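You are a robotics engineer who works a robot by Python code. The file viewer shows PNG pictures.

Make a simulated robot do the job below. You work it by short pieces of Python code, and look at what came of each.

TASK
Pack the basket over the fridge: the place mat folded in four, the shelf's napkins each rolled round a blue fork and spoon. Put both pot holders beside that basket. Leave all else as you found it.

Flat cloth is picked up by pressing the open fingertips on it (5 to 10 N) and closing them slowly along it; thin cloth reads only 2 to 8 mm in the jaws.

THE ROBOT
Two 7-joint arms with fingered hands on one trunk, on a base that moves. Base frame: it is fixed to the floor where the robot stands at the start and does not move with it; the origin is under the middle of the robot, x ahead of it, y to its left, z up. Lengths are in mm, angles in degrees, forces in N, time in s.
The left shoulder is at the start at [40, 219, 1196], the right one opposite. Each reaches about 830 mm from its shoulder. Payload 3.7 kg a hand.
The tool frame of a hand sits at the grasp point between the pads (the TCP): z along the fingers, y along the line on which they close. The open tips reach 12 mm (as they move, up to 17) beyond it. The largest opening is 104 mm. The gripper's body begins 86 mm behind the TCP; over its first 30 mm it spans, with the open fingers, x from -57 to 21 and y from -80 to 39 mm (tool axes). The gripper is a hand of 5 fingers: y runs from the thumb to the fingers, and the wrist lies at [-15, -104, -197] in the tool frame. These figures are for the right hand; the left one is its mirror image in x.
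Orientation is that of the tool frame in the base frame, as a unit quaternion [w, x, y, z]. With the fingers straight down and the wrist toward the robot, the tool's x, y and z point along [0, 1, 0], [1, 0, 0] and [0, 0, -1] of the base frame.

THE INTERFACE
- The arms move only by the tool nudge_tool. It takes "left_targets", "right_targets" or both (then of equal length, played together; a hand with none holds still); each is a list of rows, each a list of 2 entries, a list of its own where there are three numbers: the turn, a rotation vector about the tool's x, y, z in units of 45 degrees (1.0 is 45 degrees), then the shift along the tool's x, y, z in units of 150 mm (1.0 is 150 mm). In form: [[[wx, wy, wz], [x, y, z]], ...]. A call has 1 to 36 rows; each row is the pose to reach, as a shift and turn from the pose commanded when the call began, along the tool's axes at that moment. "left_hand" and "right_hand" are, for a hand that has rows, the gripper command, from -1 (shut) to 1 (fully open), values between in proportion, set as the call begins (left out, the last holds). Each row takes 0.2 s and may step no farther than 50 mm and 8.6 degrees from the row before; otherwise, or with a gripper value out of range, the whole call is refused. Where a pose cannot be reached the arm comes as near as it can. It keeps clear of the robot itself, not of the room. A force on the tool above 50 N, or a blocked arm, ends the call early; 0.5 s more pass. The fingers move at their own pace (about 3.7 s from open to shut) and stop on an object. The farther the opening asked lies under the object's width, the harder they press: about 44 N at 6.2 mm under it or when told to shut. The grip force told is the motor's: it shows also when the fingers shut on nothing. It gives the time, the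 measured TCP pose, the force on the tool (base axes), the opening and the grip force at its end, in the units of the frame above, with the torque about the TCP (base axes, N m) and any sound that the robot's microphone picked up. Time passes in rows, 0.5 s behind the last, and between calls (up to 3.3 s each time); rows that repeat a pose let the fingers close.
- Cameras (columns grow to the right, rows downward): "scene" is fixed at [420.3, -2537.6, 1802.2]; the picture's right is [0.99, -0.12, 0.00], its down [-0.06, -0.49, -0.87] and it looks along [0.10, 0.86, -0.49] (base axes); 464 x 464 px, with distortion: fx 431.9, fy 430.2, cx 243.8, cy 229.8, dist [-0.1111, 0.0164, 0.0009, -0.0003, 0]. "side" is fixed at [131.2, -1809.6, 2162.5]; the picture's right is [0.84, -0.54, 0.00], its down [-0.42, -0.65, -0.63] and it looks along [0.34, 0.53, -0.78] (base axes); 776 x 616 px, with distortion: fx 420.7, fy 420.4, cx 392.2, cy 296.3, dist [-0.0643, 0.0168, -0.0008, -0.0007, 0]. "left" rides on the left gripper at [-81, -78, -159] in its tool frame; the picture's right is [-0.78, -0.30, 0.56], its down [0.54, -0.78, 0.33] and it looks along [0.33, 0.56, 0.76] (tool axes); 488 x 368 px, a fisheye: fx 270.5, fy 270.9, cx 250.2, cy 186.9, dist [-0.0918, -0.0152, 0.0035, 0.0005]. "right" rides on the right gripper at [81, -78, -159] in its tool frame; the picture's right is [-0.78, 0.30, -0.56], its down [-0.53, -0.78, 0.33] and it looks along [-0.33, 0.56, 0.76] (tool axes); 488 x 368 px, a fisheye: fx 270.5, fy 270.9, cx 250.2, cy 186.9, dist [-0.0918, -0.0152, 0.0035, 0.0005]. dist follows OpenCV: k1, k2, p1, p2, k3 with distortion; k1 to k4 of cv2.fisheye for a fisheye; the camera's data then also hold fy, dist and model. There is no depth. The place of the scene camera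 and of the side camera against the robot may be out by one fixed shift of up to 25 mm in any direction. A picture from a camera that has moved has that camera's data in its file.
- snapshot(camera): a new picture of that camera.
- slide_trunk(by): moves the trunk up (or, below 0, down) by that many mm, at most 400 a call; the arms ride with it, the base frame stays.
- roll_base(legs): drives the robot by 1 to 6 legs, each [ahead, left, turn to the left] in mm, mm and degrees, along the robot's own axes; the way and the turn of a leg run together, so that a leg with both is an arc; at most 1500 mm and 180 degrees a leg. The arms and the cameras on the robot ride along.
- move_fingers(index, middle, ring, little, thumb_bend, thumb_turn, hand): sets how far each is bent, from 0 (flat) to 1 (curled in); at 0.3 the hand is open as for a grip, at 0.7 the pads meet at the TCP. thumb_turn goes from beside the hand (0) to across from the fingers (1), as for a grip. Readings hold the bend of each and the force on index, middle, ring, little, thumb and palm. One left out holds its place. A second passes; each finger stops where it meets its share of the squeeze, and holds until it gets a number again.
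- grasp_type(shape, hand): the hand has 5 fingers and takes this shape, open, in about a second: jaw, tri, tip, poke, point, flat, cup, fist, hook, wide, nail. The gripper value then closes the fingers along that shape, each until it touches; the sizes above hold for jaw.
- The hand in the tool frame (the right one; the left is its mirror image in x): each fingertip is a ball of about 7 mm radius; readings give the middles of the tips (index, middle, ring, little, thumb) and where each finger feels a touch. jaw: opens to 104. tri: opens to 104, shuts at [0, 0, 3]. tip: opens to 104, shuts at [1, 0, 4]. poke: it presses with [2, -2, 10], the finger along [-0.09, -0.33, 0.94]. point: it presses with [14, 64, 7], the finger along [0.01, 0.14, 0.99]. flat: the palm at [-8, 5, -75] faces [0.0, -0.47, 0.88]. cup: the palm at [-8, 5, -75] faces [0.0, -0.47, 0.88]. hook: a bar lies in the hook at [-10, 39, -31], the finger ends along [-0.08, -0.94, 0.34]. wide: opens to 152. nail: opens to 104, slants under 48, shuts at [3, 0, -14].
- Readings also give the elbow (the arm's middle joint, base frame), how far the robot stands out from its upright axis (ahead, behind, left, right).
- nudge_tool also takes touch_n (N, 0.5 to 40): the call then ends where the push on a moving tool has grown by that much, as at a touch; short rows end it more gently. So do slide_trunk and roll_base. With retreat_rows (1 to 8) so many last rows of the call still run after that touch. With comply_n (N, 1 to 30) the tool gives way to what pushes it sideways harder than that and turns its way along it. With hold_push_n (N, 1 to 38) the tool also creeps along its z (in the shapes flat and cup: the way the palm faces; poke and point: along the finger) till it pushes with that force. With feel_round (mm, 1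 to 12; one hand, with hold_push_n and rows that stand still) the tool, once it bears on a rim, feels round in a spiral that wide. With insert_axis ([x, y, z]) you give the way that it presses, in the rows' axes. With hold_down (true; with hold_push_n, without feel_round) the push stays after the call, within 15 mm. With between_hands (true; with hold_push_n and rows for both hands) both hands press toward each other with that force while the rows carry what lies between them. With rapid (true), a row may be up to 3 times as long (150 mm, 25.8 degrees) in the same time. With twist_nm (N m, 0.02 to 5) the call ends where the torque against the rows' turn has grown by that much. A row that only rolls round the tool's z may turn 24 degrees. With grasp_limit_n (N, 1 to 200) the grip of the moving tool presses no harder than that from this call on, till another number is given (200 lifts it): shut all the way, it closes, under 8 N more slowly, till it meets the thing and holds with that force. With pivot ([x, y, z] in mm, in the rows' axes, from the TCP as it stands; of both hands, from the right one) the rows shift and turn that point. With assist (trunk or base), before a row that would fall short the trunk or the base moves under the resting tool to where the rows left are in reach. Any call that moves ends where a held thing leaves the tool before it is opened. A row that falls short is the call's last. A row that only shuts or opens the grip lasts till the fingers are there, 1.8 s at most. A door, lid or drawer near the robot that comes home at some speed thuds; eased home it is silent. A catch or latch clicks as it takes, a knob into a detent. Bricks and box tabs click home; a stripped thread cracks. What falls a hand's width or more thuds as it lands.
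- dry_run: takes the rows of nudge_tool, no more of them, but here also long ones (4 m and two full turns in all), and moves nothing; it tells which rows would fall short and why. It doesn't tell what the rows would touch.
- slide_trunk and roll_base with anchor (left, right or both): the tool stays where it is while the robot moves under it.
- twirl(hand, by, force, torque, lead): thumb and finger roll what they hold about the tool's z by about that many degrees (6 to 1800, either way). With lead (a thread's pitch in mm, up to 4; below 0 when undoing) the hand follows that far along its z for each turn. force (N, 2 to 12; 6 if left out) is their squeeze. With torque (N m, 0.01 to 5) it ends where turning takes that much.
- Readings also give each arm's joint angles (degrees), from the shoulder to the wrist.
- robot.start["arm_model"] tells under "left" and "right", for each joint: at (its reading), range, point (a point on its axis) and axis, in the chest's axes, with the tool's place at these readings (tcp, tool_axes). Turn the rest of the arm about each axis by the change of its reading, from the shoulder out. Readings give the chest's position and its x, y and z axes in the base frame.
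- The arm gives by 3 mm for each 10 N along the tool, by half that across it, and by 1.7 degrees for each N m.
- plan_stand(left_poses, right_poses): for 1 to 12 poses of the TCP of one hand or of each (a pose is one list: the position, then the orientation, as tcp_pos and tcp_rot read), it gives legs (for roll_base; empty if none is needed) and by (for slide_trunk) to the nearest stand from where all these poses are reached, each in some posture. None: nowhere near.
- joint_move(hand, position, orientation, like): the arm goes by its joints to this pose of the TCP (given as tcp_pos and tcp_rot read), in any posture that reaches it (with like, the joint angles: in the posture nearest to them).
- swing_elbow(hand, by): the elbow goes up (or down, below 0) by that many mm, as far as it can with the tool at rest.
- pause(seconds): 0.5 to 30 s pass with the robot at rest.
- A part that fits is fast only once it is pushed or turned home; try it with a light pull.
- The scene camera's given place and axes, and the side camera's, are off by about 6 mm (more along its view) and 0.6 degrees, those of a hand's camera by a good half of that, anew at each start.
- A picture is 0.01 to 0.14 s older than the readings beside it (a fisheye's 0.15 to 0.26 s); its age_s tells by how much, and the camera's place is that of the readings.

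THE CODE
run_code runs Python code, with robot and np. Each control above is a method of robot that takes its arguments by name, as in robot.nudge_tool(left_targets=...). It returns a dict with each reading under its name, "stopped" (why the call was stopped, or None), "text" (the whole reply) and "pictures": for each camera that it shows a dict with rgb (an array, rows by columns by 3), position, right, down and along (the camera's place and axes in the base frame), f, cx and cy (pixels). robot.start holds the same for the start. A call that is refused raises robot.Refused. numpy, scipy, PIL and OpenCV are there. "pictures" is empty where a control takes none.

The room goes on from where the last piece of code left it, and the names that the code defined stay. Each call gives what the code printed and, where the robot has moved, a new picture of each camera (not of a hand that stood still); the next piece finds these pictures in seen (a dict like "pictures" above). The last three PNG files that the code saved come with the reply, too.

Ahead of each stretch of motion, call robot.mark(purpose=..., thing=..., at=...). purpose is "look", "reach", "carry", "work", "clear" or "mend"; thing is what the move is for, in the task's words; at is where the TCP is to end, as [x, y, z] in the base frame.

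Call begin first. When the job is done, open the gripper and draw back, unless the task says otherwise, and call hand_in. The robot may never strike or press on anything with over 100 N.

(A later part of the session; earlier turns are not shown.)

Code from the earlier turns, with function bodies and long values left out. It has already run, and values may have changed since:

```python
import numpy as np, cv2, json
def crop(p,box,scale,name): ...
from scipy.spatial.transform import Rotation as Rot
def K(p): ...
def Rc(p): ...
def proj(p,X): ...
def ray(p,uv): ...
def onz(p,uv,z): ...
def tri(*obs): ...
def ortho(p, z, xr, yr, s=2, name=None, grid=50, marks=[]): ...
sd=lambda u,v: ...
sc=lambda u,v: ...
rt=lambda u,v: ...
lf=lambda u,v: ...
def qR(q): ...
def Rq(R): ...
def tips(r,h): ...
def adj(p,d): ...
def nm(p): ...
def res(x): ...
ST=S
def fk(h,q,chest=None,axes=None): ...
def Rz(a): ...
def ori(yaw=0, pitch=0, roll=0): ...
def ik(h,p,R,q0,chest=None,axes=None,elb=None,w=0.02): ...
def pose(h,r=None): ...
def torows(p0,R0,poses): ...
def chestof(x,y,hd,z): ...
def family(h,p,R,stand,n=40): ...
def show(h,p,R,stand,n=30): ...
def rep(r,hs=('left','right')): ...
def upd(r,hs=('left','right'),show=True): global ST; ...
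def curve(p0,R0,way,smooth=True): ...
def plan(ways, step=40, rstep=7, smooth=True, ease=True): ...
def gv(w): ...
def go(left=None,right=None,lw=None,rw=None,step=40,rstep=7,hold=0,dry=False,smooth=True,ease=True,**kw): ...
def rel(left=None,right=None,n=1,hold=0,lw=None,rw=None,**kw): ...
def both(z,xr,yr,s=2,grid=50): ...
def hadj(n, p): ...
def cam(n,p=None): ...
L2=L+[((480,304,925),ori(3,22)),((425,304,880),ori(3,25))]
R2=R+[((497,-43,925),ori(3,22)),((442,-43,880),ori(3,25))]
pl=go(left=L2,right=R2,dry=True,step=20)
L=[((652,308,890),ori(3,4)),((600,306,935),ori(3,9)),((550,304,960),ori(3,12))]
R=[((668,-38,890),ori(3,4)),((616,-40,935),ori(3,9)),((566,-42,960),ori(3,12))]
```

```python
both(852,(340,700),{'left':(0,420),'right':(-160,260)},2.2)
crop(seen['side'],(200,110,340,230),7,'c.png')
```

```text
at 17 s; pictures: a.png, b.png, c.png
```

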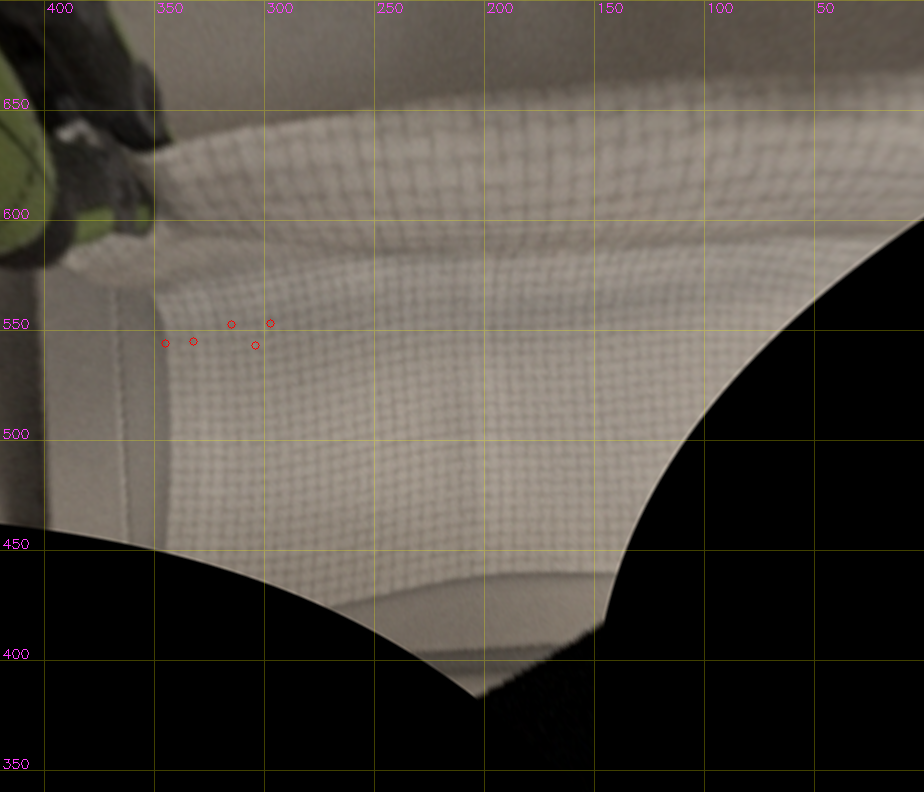

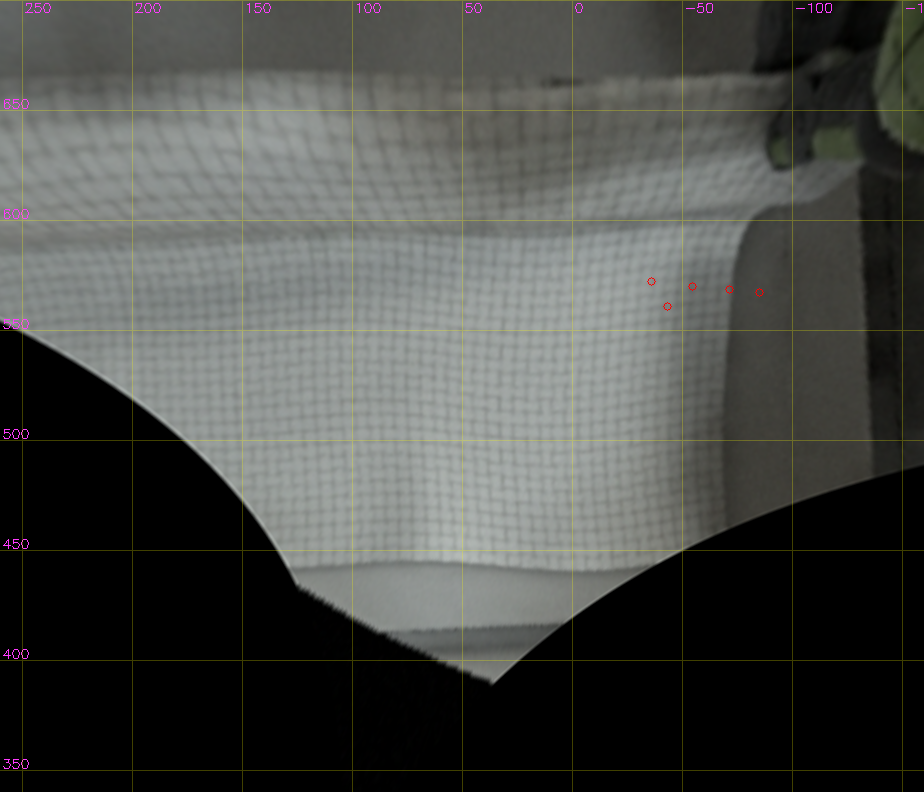

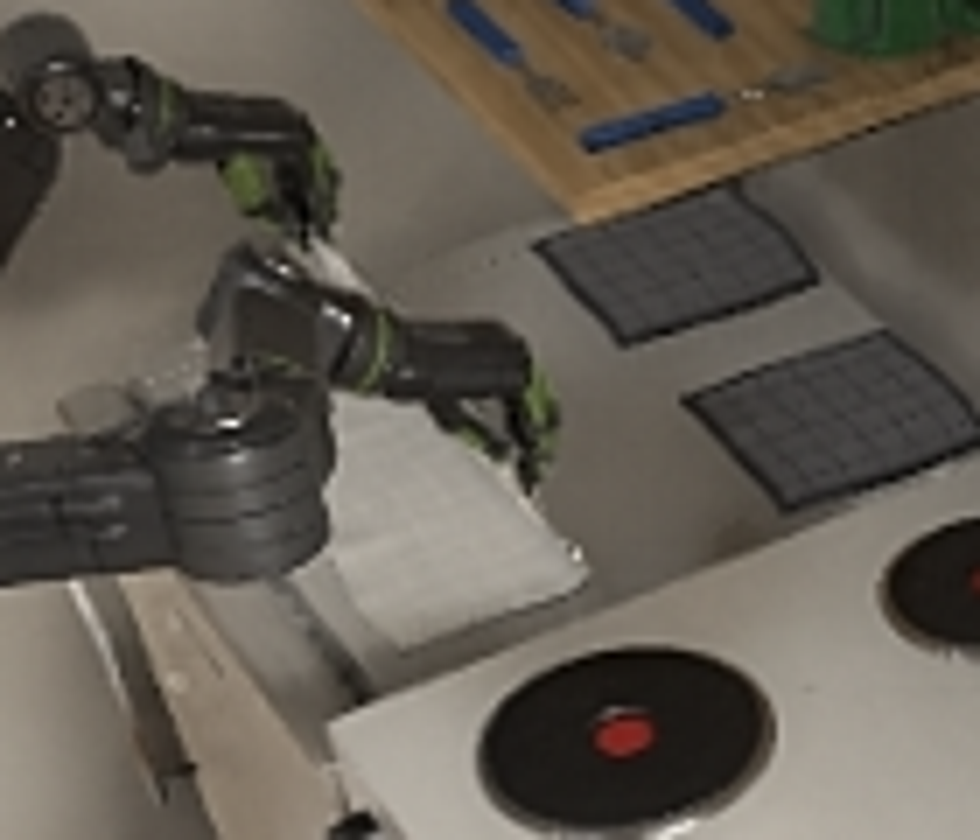

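```python
robot.mark(purpose='work',thing='place mat',at=[495,-42,880])
r=upd(robot.swing_elbow(hand='left',by=-30),('left',))
L=[((505,305,935),ori(3,16)),((475,306,882),ori(3,20))]
R=[((524,-42,935),ori(3,16)),((495,-41,882),ori(3,20))]
r=go(left=L,right=R,step=18)
```

```text
t 17.3 stopped: None
  left [548.  302.9 956.8] ypr [ 2.9 11.5  0.5] F [-0.1, -1.3, -0.3] w 0.0 g 43.9 ff [0.0, 0.0, 0.0, 0.0, 0.0, 0.0] 
      q [ 26.  15.   6. 111.  14. -89.   1.] elb [190.9, 302.0, 927.9]
  base [0.1, -0.4, -0.0] chest z 1194.8 ['left hand out of reach, approached as far as the arm can: row 1']
t 19.4 stopped: None
  left [475.  306.8 881.7] ypr [ 3.  19.9 -0. ] F [-0.3, -1.5, 0.2] w 0.0 g 43.9 ff [0.0, 0.0, 0.1, 0.0, 0.0, 0.0] 
      q [ -2.  14.  11. 123.  16. -66.   2.] elb [52.0, 302.1, 889.1]
  right [494.1 -40.2 881.3] ypr [ 2.8 20.   0.4] F [0.1, 1.5, 0.1] w 0.0 g 44.3 ff [0.1, 0.0, 0.0, 0.0, 0.0, 0.0] 
      q [  91.   20. -125.  114. -164.   77.  -60.] elb [343.9, -313.0, 1188.9]
  base [0.1, -0.4, -0.0] chest z 1195.3 ["left joints allow a turn about the tool's z of: [230.0, -40.0]", "right joints allow a turn about the tool's z of: [320.0, -10.0]"]
at 19 s; pictures: scene, right, left, side
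```

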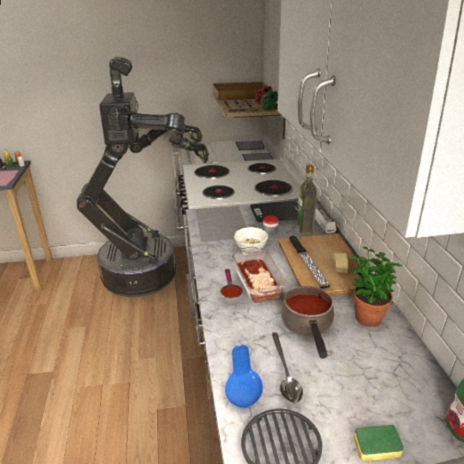

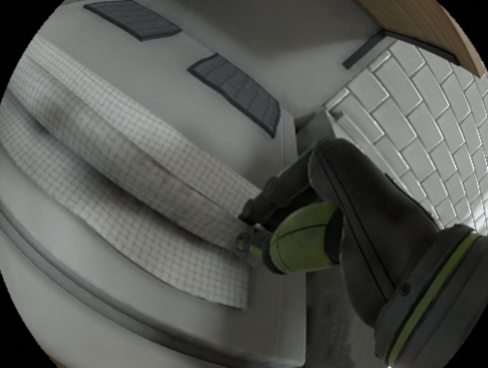

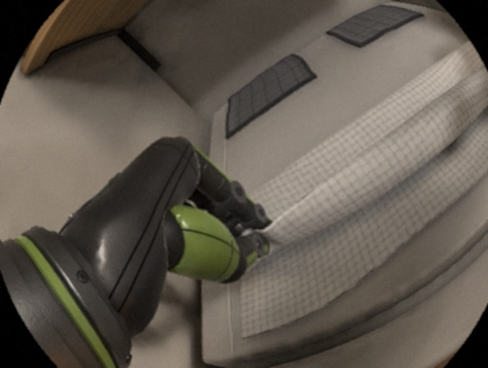

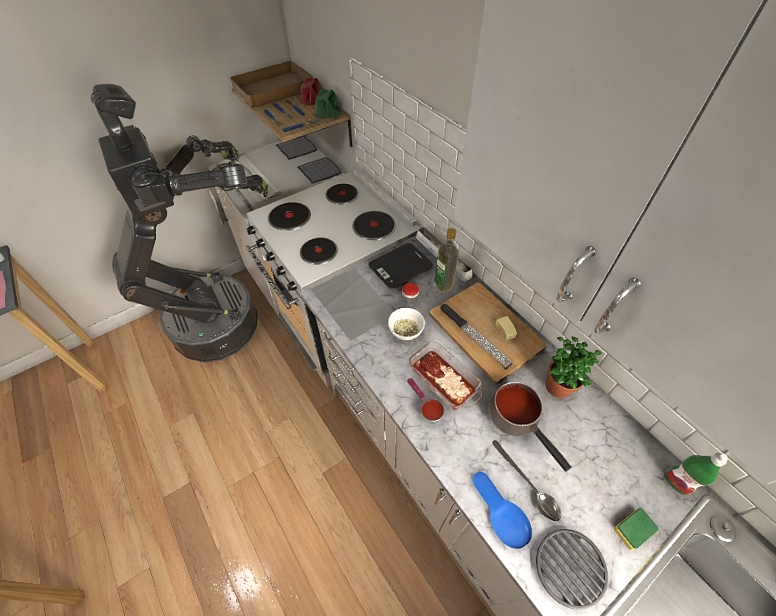

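```python
both(852,(380,700),{'left':(60,420),'right':(-160,200)},2.4)
crop(seen['right'],(0,30,330,340),3,'c.png')
```

```text
at 19 s; pictures: a.png, b.png, c.png
```

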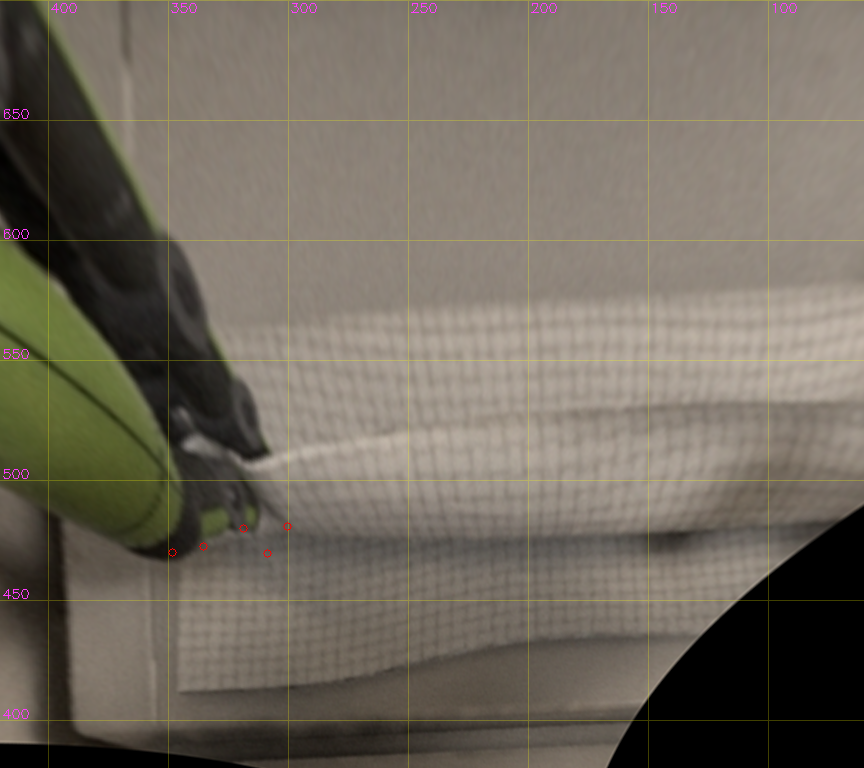

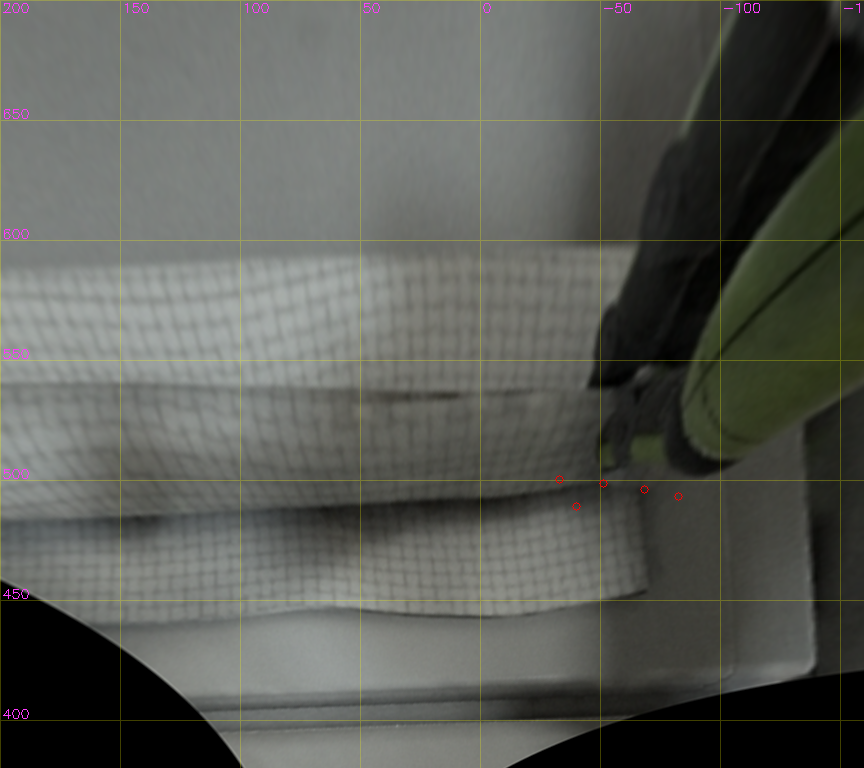

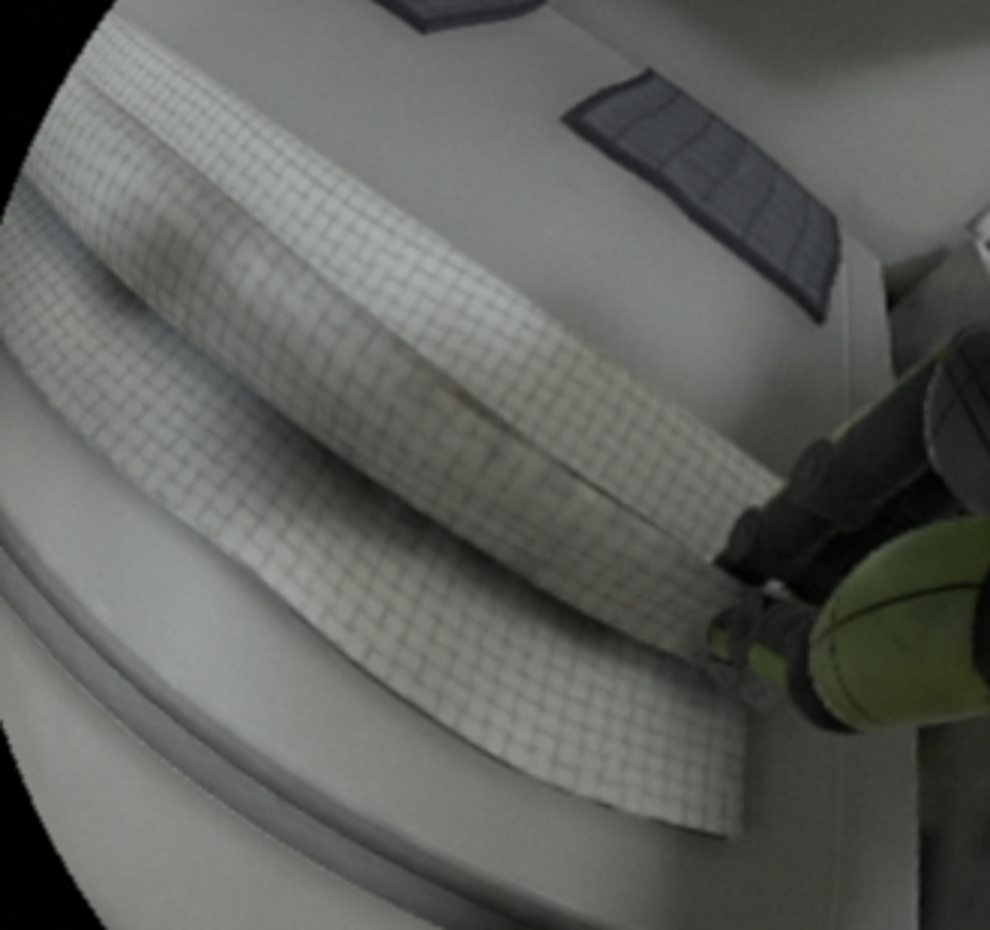

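```python
robot.mark(purpose='clear',thing='place mat',at=[480,-41,895])
r=go(left=[((470,306,892),ori(3,17))],right=[((490,-41,892),ori(3,17))],step=2,ease=False,lw=60,rw=60,hold=3)
```

```text
t 21.5 stopped: None
  left [469.8 306.  892.6] ypr [ 3.1 17.2 -0.1] F [-0.2, -0.2, 0.0] w 61.5 g 0.0 ff [0.0, 0.1, 0.0, 0.0, 0.0, 0.0] 
      q [  1.  15.  11. 125.  16. -72.   3.] elb [63.1, 307.1, 891.1]
  right [490.8 -41.  892.3] ypr [ 2.8 17.4 -0.3] F [0.1, 0.1, -0.5] w 60.3 g 0.1 ff [0.0, 0.0, 0.0, 0.0, 0.0, 0.0] 
      q [  93.   21. -123.  115. -159.   76.  -63.] elb [342.9, -316.0, 1200.8]
  base [0.1, -0.4, -0.0] chest z 1195.3 ["left joints allow a turn about the tool's z of: [230.0, -40.0]", "right joints allow a turn about the tool's z of: [320.0, -80.0]"]
at 22 s; pictures: scene, right, left, side
```

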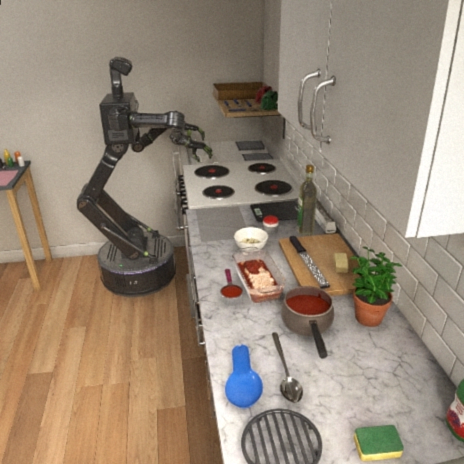

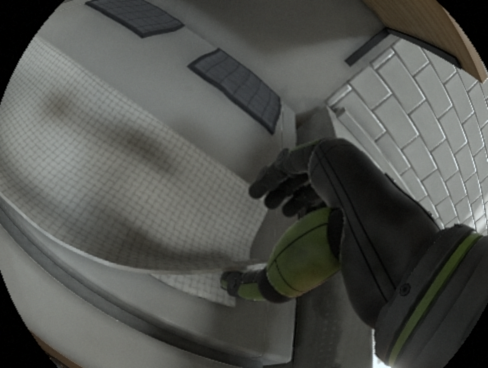

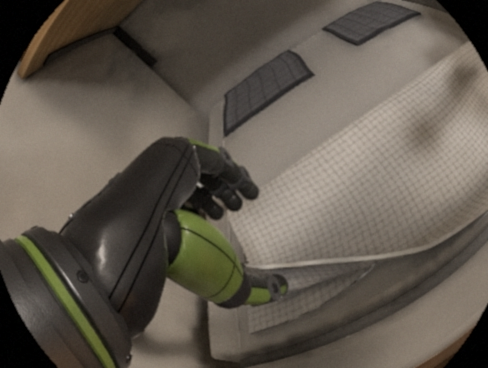

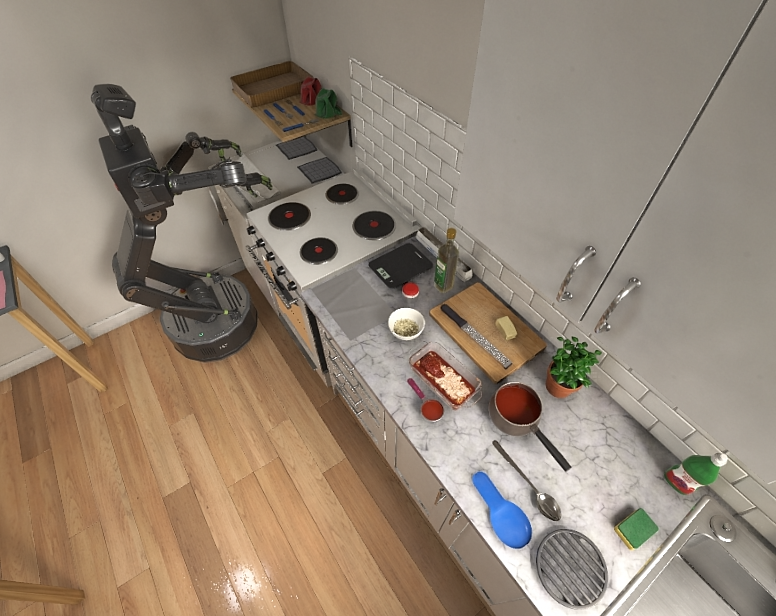

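```python
def trace(pl,every=2,stand=None):
    c,A=(None,None) if stand is None else chestof(*stand)
    for h in pl:
        q=np.array(ST[h+'_joint angles'])
        for i,(p,R_) in enumerate(pl[h]):
            q,e,pts=ik(h,p,R_,q,c,A)
            if i%every==0 or i==len(pl[h])-1: print(h[0],p.round(),q.round(),round(e,1),'E',pts[3].round(),'W',pts[5].round())
L=[((435,304,905),ori(3,12)),((430,270,950),ori(-15,6)),((505,140,930),ori(-87,0))]
R=[((455,-43,905),ori(3,12)),((440,-70,960),ori(3,10)),((420,-170,1060),ori(10,10))]
pl=go(left=L,right=R,dry=True); trace(pl)
```

```text
16 rows: every row is in reach
l [452. 306. 897.] [ -0.  16.  11. 127.  17. -77.   4.] 0.0 E [ 58. 311. 892.] W [ 299.  313. 1060.]
l [431. 290. 932.] [  6.  22.  11. 131.  28. -92.   2.] 0.0 E [ 90. 340. 906.] W [ 299.  318. 1110.]
l [430. 264. 950.] [ 13.  24.   9. 129.  38. -98.  -3.] 0.0 E [123. 353. 919.] W [ 317.  317. 1136.]
l [434. 240. 950.] [ 16.  25.   5. 125.  46. -99. -11.] 0.0 E [139. 356. 927.] W [ 338.  314. 1138.]
l [443. 217. 949.] [ 21.  25.   1. 119.  52. -99. -20.] 0.0 E [162. 355. 936.] W [ 368.  307. 1139.]
l [456. 193. 946.] [  27.   24.   -4.  111.   58. -101.  -29.] 0.0 E [190. 348. 947.] W [ 406.  295. 1139.]
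l [475. 170. 941.] [  34.   22.  -10.  101.   61. -102.  -40.] 0.0 E [222. 335. 962.] W [ 451.  276. 1136.]
l [498. 146. 933.] [  42.   18.  -15.   88.   64. -104.  -53.] 0.0 E [255. 315. 983.] W [ 501.  252. 1130.]
l [505. 140. 930.] [  44.   17.  -17.   84.   64. -104.  -56.] 0.0 E [264. 309. 989.] W [ 515.  245. 1127.]
r [473. -41. 897.] [  94.   21. -123.  118. -156.   77.  -63.] 0.0 E [ 342. -317. 1206.] W [ 321.  -64. 1060.]
r [445. -54. 933.] [ 100.   25. -120.  126. -147.   78.  -66.] 0.0 E [ 331. -338. 1236.] W [ 306.  -76. 1106.]
r [438. -75. 967.] [ 105.   31. -118.  130. -141.   76.  -70.] 0.0 E [ 313. -366. 1262.] W [ 302.  -98. 1143.]
r [433. -93. 993.] [ 110.   36. -117.  134. -138.   74.  -74.] 0.0 E [ 293. -392. 1278.] W [ 297. -119. 1169.]
r [ 428. -112. 1016.] [ 114.   42. -117.  136. -134.   72.  -79.] 0.0 E [ 270. -416. 1290.] W [ 293. -140. 1192.]
r [ 424. -130. 1036.] [ 118.   47. -117.  138. -131.   70.  -85.] 0.0 E [ 245. -439. 1296.] W [ 290. -162. 1212.]
r [ 421. -148. 1051.] [ 121.   53. -117.  139. -127.   67.  -92.] 0.0 E [ 221. -460. 1296.] W [ 288. -183. 1227.]
r [ 420. -166. 1059.] [ 123.   58. -117.  139. -125.   65.  -98.] 0.0 E [ 198. -478. 1290.] W [ 287. -203. 1235.]
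r [ 420. -170. 1060.] [ 124.   59. -118.  139. -125.   64.  -99.] 0.0 E [ 193. -481. 1288.] W [ 288. -209. 1236.]
at 22 s; pictures: scene, side
```

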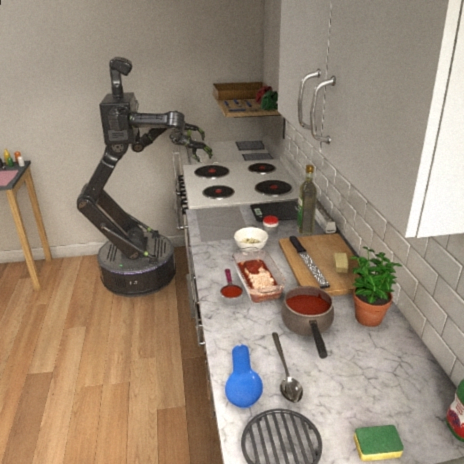

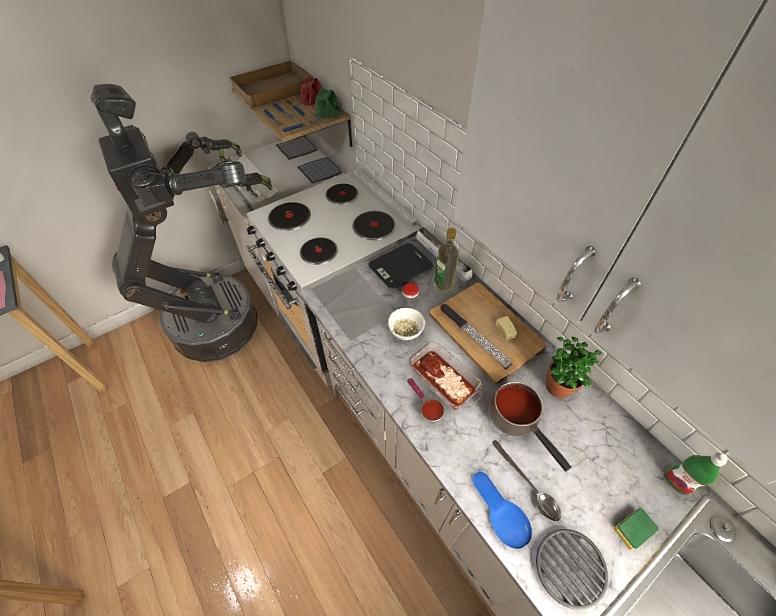

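```python
L=[((435,303,905),ori(3,12)),((440,235,950),ori(0,6)),((480,160,945),ori(-35,2))]
R=[((455,-43,905),ori(3,12)),((445,-80,955),ori(3,10)),((445,-140,1010),ori(10,10))]
robot.mark(purpose='clear',thing='place mat',at=[480,160,945])
r=go(left=L,right=R,step=25,lw=70,rw=70)
both(856,(380,700),{'left':(-100,420),'right':(-160,360)},1.9)
```

```text
t 24.9 stopped: None
  left [480.5 160.1 944.5] ypr [-34.9   2.1   0.1] F [-0.3, 0.1, 0.2] w 71.5 g 0.0 ff [0.0, 0.0, 0.0, 0.0, 0.1, 0.1] 
      q [  27.   15.   -8.  116.   36. -100.  -10.] elb [197.1, 301.0, 931.8]
  right [ 445.9 -139.9 1010.6] ypr [10.2 10.1  0.2] F [0.3, 0.2, -0.2] w 69.2 g 0.0 ff [0.0, 0.0, 0.0, 0.0, 0.0, 0.1] 
      q [ 116.   49. -122.  134. -136.   62.  -88.] elb [243.0, -447.1, 1285.0]
  base [0.1, -0.4, -0.0] chest z 1195.3 ["left joints allow a turn about the tool's z of: [190.0, -80.0]", "right joints allow a turn about the tool's z of: [300.0, -40.0]"]
at 25 s; pictures: scene, right, left, side, a.png, b.png
```

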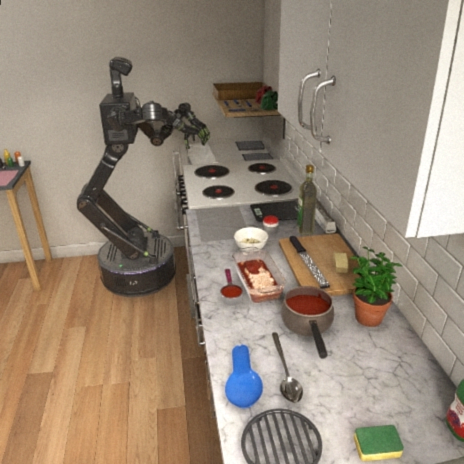

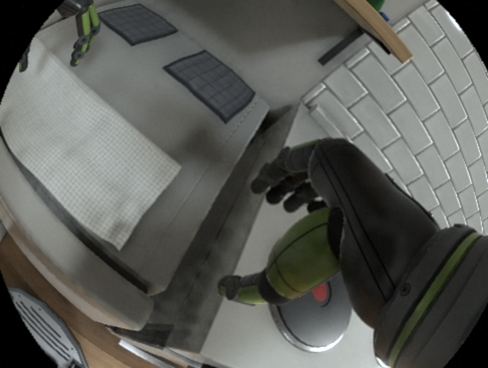

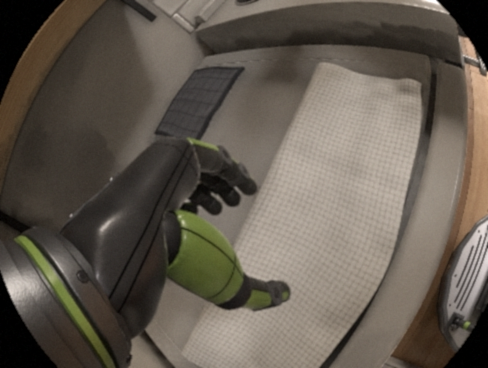

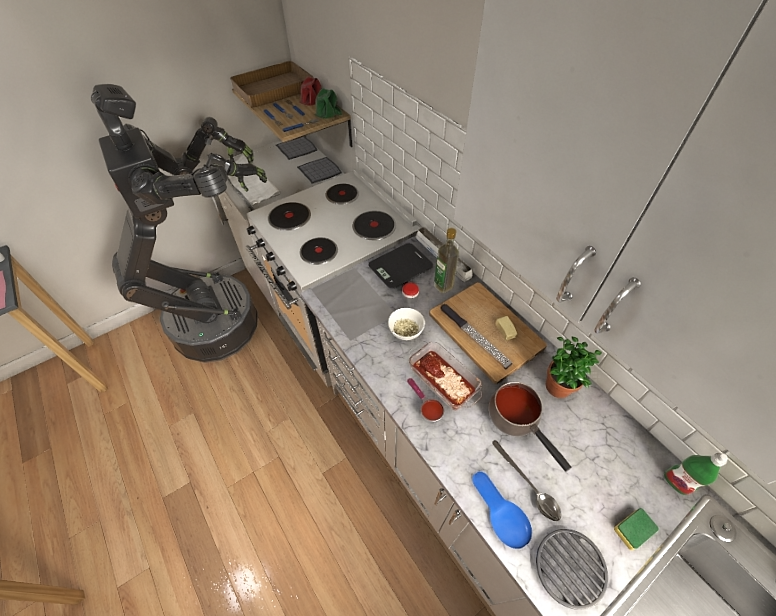

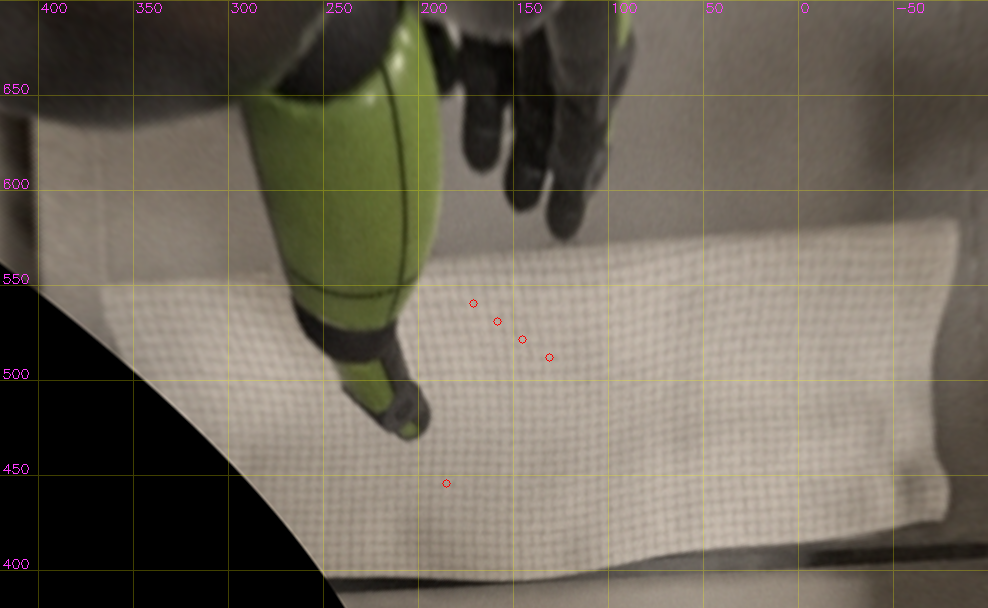

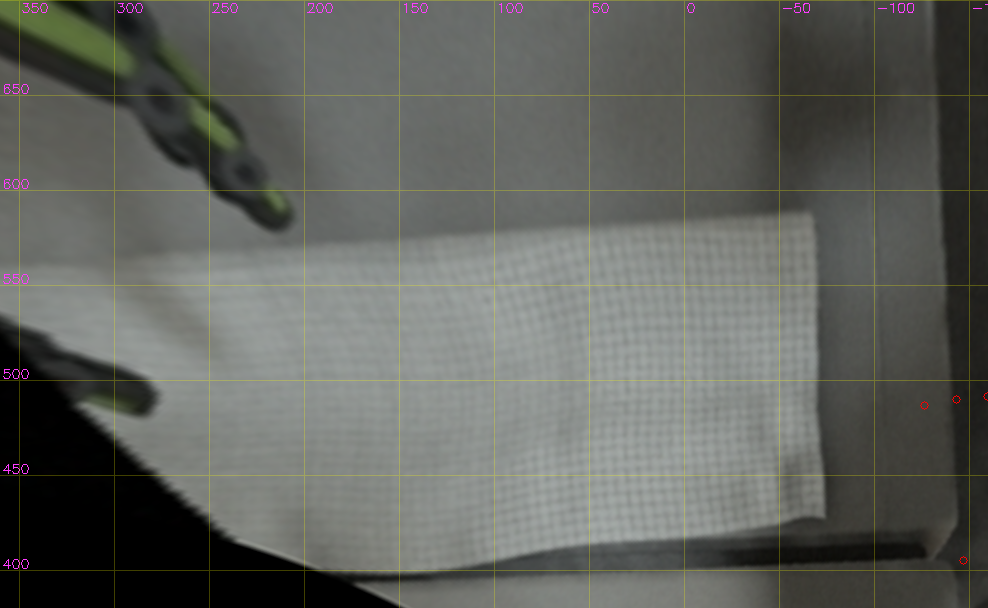

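```python
robot.mark(purpose='reach',thing='place mat',at=[470,137,865])
r=go(left=[((474,142,915),ori(-65,0)),((468,137,880),ori(-85.5,0))],lw=85)
r=go(left=[((468,137,858),ori(-85.5,0))],step=5,touch_n=2,ease=False)
ortho(cam('left'),856,(380,700),(-100,420),1.9,'a.png',marks=tips(ST,'left'))
```

```text
t 27.1 stopped: None
  left [467.5 137.4 879.6] ypr [-85.3  -0.4  -0.2] F [-0.3, -0.1, 0.6] w 86.1 g 0.1 ff [0.0, 0.0, 0.1, 0.1, 0.0, 0.0] 
      q [  32.   18.  -15.   93.   62. -101.  -55.] elb [218.1, 315.0, 951.1]
  base [0.1, -0.4, -0.0] chest z 1195.4 ["left joints allow a turn about the tool's z of: [140.0, -130.0]"]
t 28.8 stopped: stopped in row 5 (left hand): the force on the tool changed by as much as was asked; the commanded pose now lies on the row's line, as far along as the tool got
  left [468.5 136.6 863.7] ypr [-85.8   0.1   0.1] F [-0.5, 0.7, 1.5] w 83.7 g 0.0 ff [0.0, 0.0, 0.0, 0.0, 0.0, 0.1] 
      q [ 31.  18. -16.  92.  61. -99. -57.] elb [213.1, 314.9, 946.9]
  base [0.1, -0.4, -0.0] chest z 1195.4 ["left joints allow a turn about the tool's z of: [140.0, -120.0]", "stopped in row 5 (left hand): the force on the tool changed by as much as was asked; the commanded pose now lies on the row's line, as far along as the tool got"]
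at 29 s; pictures: scene, left, side, a.png
```

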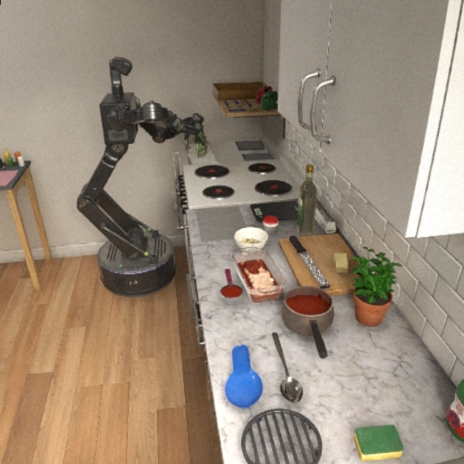

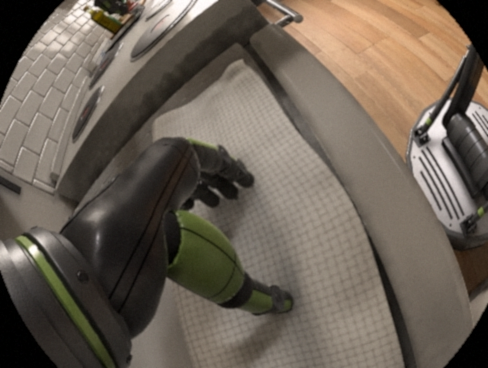

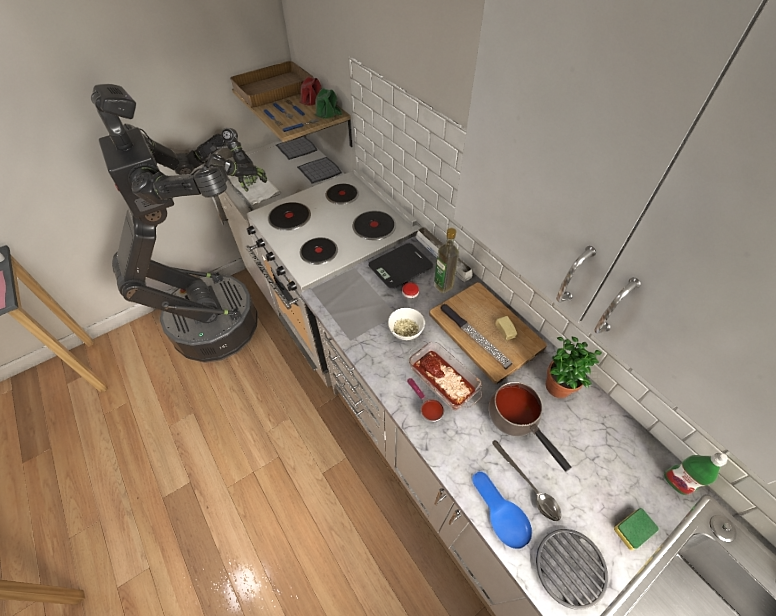

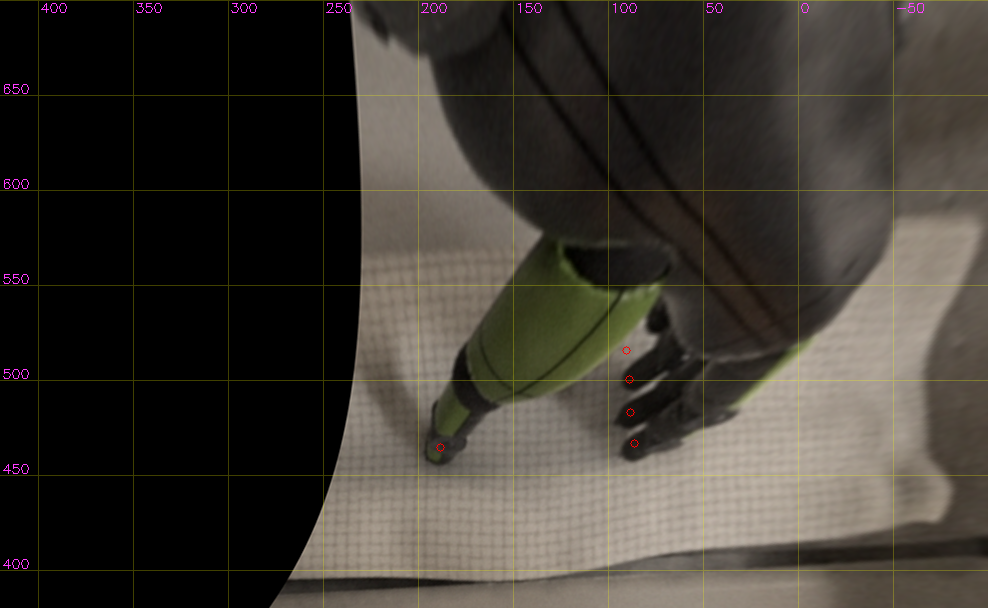

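```python
robot.mark(purpose='work',thing='place mat',at=[496,139,864])
r=rel(left=(28,2.2,0),n=7,hold_push_n=2)
ortho(cam('left'),854,(380,700),(-100,420),1.9,'a.png',marks=tips(ST,'left'));ortho(cam('right'),854,(380,700),(-100,420),1.9,'b.png')
```

```text
t 30.7 stopped: None
  left [495.8 138.9 863.3] ypr [-85.8   0.2   0.1] F [-0.9, -0.4, 1.0] w 81.8 g 0.0 ff [0.1, 0.0, 0.1, 0.1, 0.0, 0.1] 
      q [ 36.  18. -17.  84.  61. -98. -61.] elb [233.1, 308.8, 960.2]
  base [0.1, -0.4, -0.0] chest z 1195.4 ["left joints allow a turn about the tool's z of: [130.0, -120.0]"]
at 31 s; pictures: scene, left, side, a.png, b.png
```

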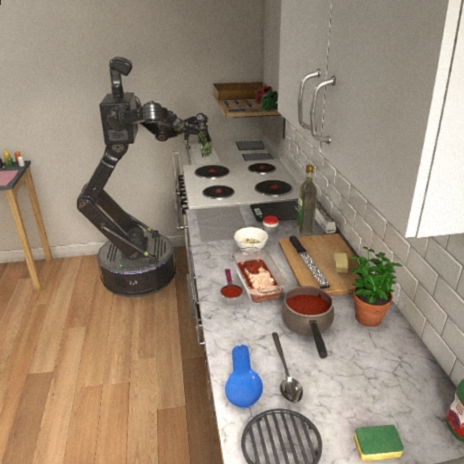

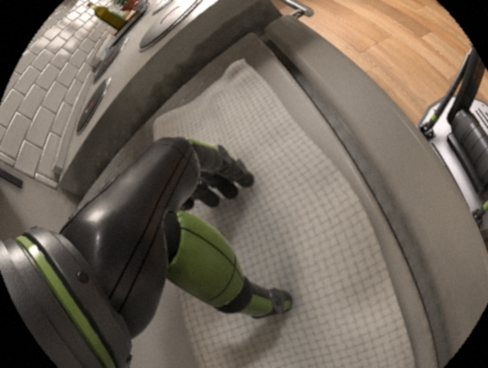

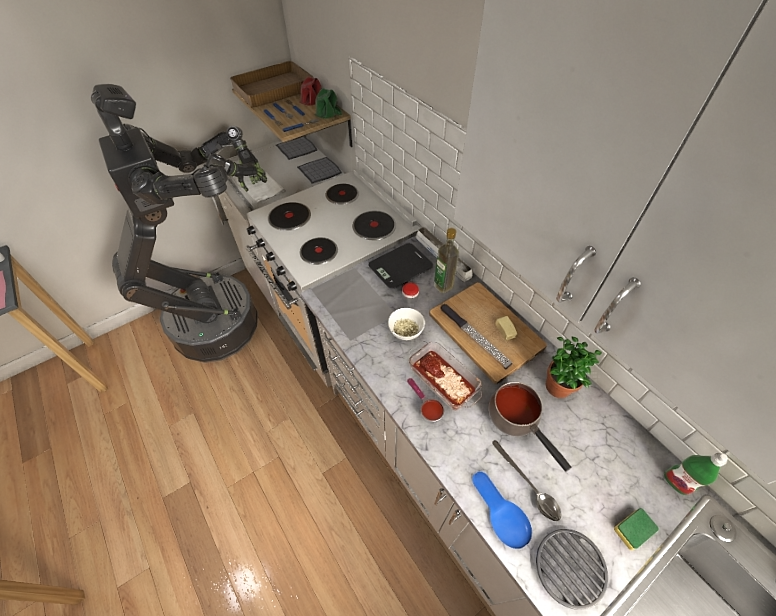

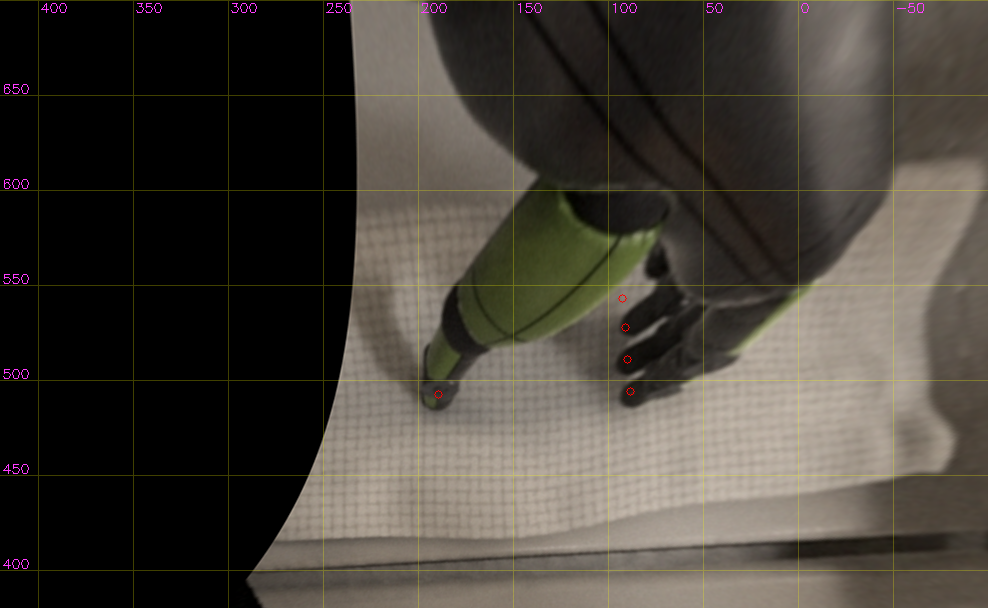

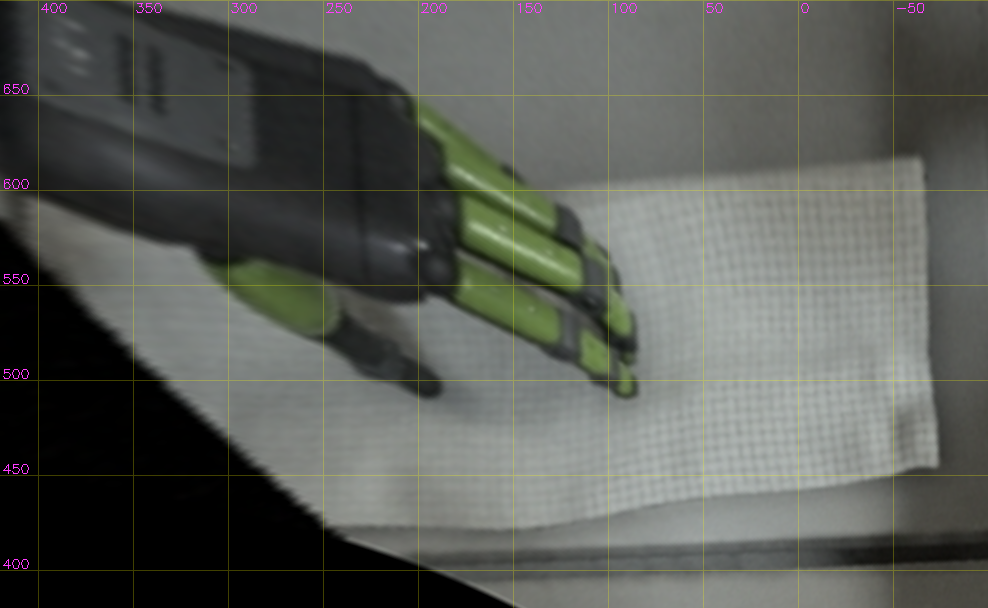

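```python
robot.mark(purpose='mend',thing='place mat',at=[462,141,863])
Rm=ori(-78,0,0); Rm=Rot.from_euler('y',-8,degrees=True).as_matrix()@Rm   # far-side fingers a little higher
ft=np.array(ST['left_fingertips']); print((ft@Rm.T))
r=go(left=[((492,139,880),ori(-84,0)),((445,138,882),Rm),((434,138,872),Rm)],step=25)
print(tips(ST,'left'))
ortho(cam('left'),853,(380,700),(-100,420),1.9,'a.png',marks=tips(ST,'left'));ortho(cam('right'),853,(380,700),(-100,420),1.9,'b.png',marks=tips(ST,'left'))
```

```text
[[  5.4 -50.4  -3.8]
 [ 21.7 -46.8   0.1]
 [ 37.8 -43.3   5.2]
 [ 50.2 -39.8  22.6]
 [ -9.9  49.3  -4. ]]
t 32.2 stopped: None
  left [434.5 138.5 871.6] ypr [-78.    1.4   7.9] F [-0.5, 0.1, 0.2] w 86.7 g 0.0 ff [0.0, 0.0, 0.0, 0.1, 0.1, 0.0] 
      q [ 20.  22. -13. 110.  56. -93. -49.] elb [157.9, 332.1, 922.9]
  base [0.1, -0.4, -0.0] chest z 1195.4 ["left joints allow a turn about the tool's z of: [170.0, -90.0]"]
[[440.   88.1 867.6]
 [456.   91.8 870. ]
 [472.4  95.2 876.6]
 [484.7  98.7 894.1]
 [424.4 188.9 867.3]]
at 32 s; pictures: scene, left, side, a.png, b.png
```

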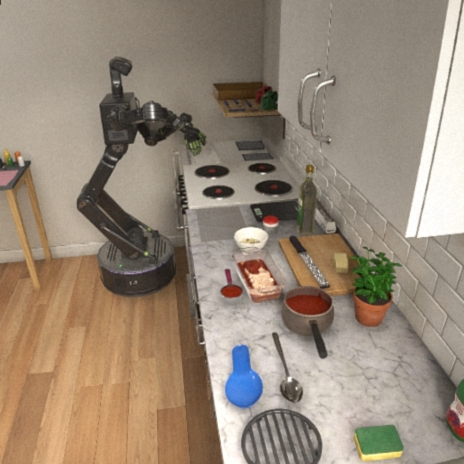

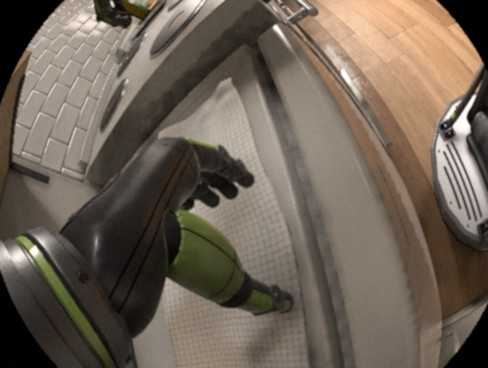

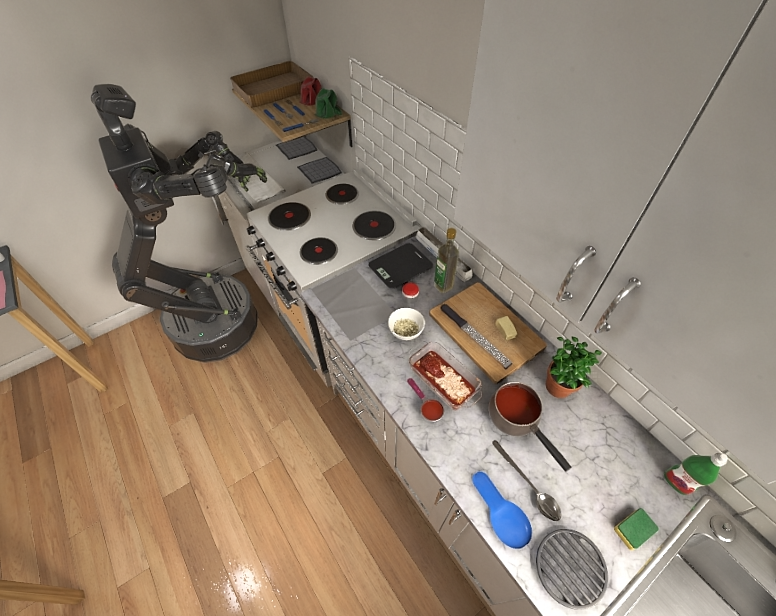

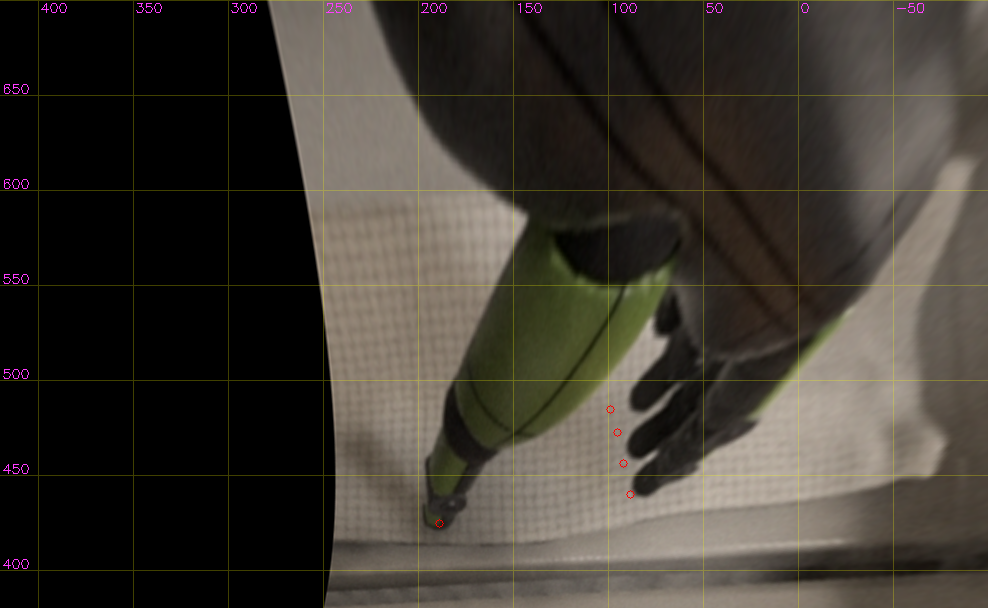

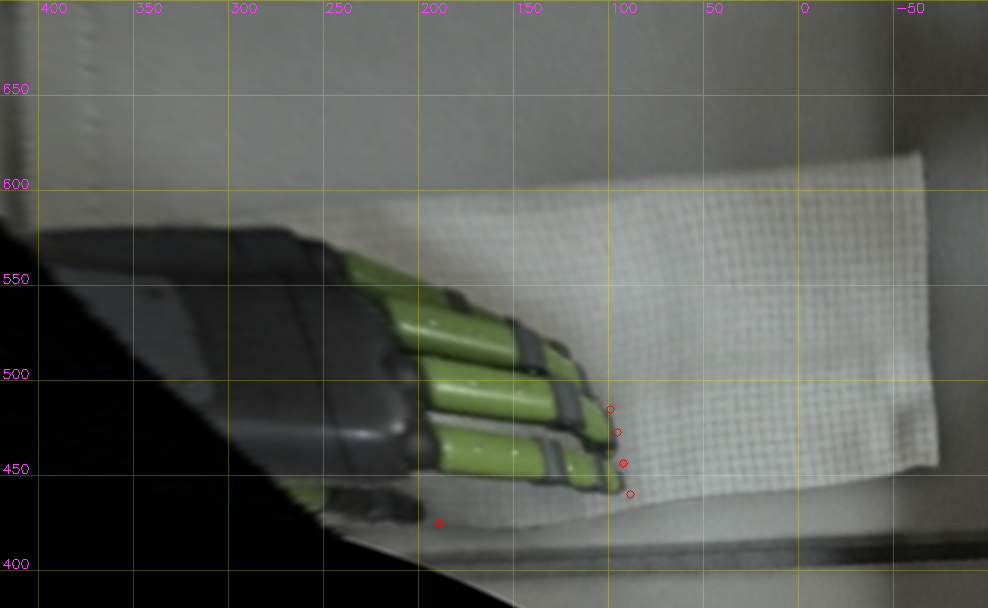

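```python
r=rel(left=(-2,0,-14),n=4,touch_n=2)
r=rel(left=(27,2,0),n=7,hold_push_n=2)
ortho(cam('left'),853,(380,700),(-100,420),1.9,'a.png',marks=tips(ST,'left'));ortho(cam('right'),853,(380,700),(-100,420),1.9,'b.png',marks=tips(ST,'left'))
```

```text
t 33.7 stopped: stopped in row 4 (left hand): the force on the tool changed by as much as was asked; the commanded pose now lies on the row's line, as far along as the tool got
  left [433.  138.2 863.2] ypr [-78.1   1.3   7.8] F [-0.2, 0.1, 0.9] w 85.3 g 0.0 ff [0.0, 0.0, 0.0, 0.1, 0.0, 0.0] 
      q [ 19.  22. -13. 110.  56. -92. -50.] elb [154.1, 332.0, 922.0]
  base [0.1, -0.4, -0.0] chest z 1195.4 ["left joints allow a turn about the tool's z of: [170.0, -90.0]", "stopped in row 4 (left hand): the force on the tool changed by as much as was asked; the commanded pose now lies on the row's line, as far along as the tool got"]
t 35.5 stopped: None
  left [460.7 139.6 863.5] ypr [-78.1   1.3   7.7] F [-1.0, 0.0, 0.8] w 84.6 g 0.0 ff [0.0, 0.1, 0.0, 0.0, 0.1, 0.0] 
      q [ 23.  21. -14. 104.  56. -91. -52.] elb [175.0, 328.0, 930.1]
  base [0.1, -0.4, -0.0] chest z 1195.4 ["left joints allow a turn about the tool's z of: [160.0, -90.0]"]
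at 36 s; pictures: scene, left, side, a.png, b.png
```

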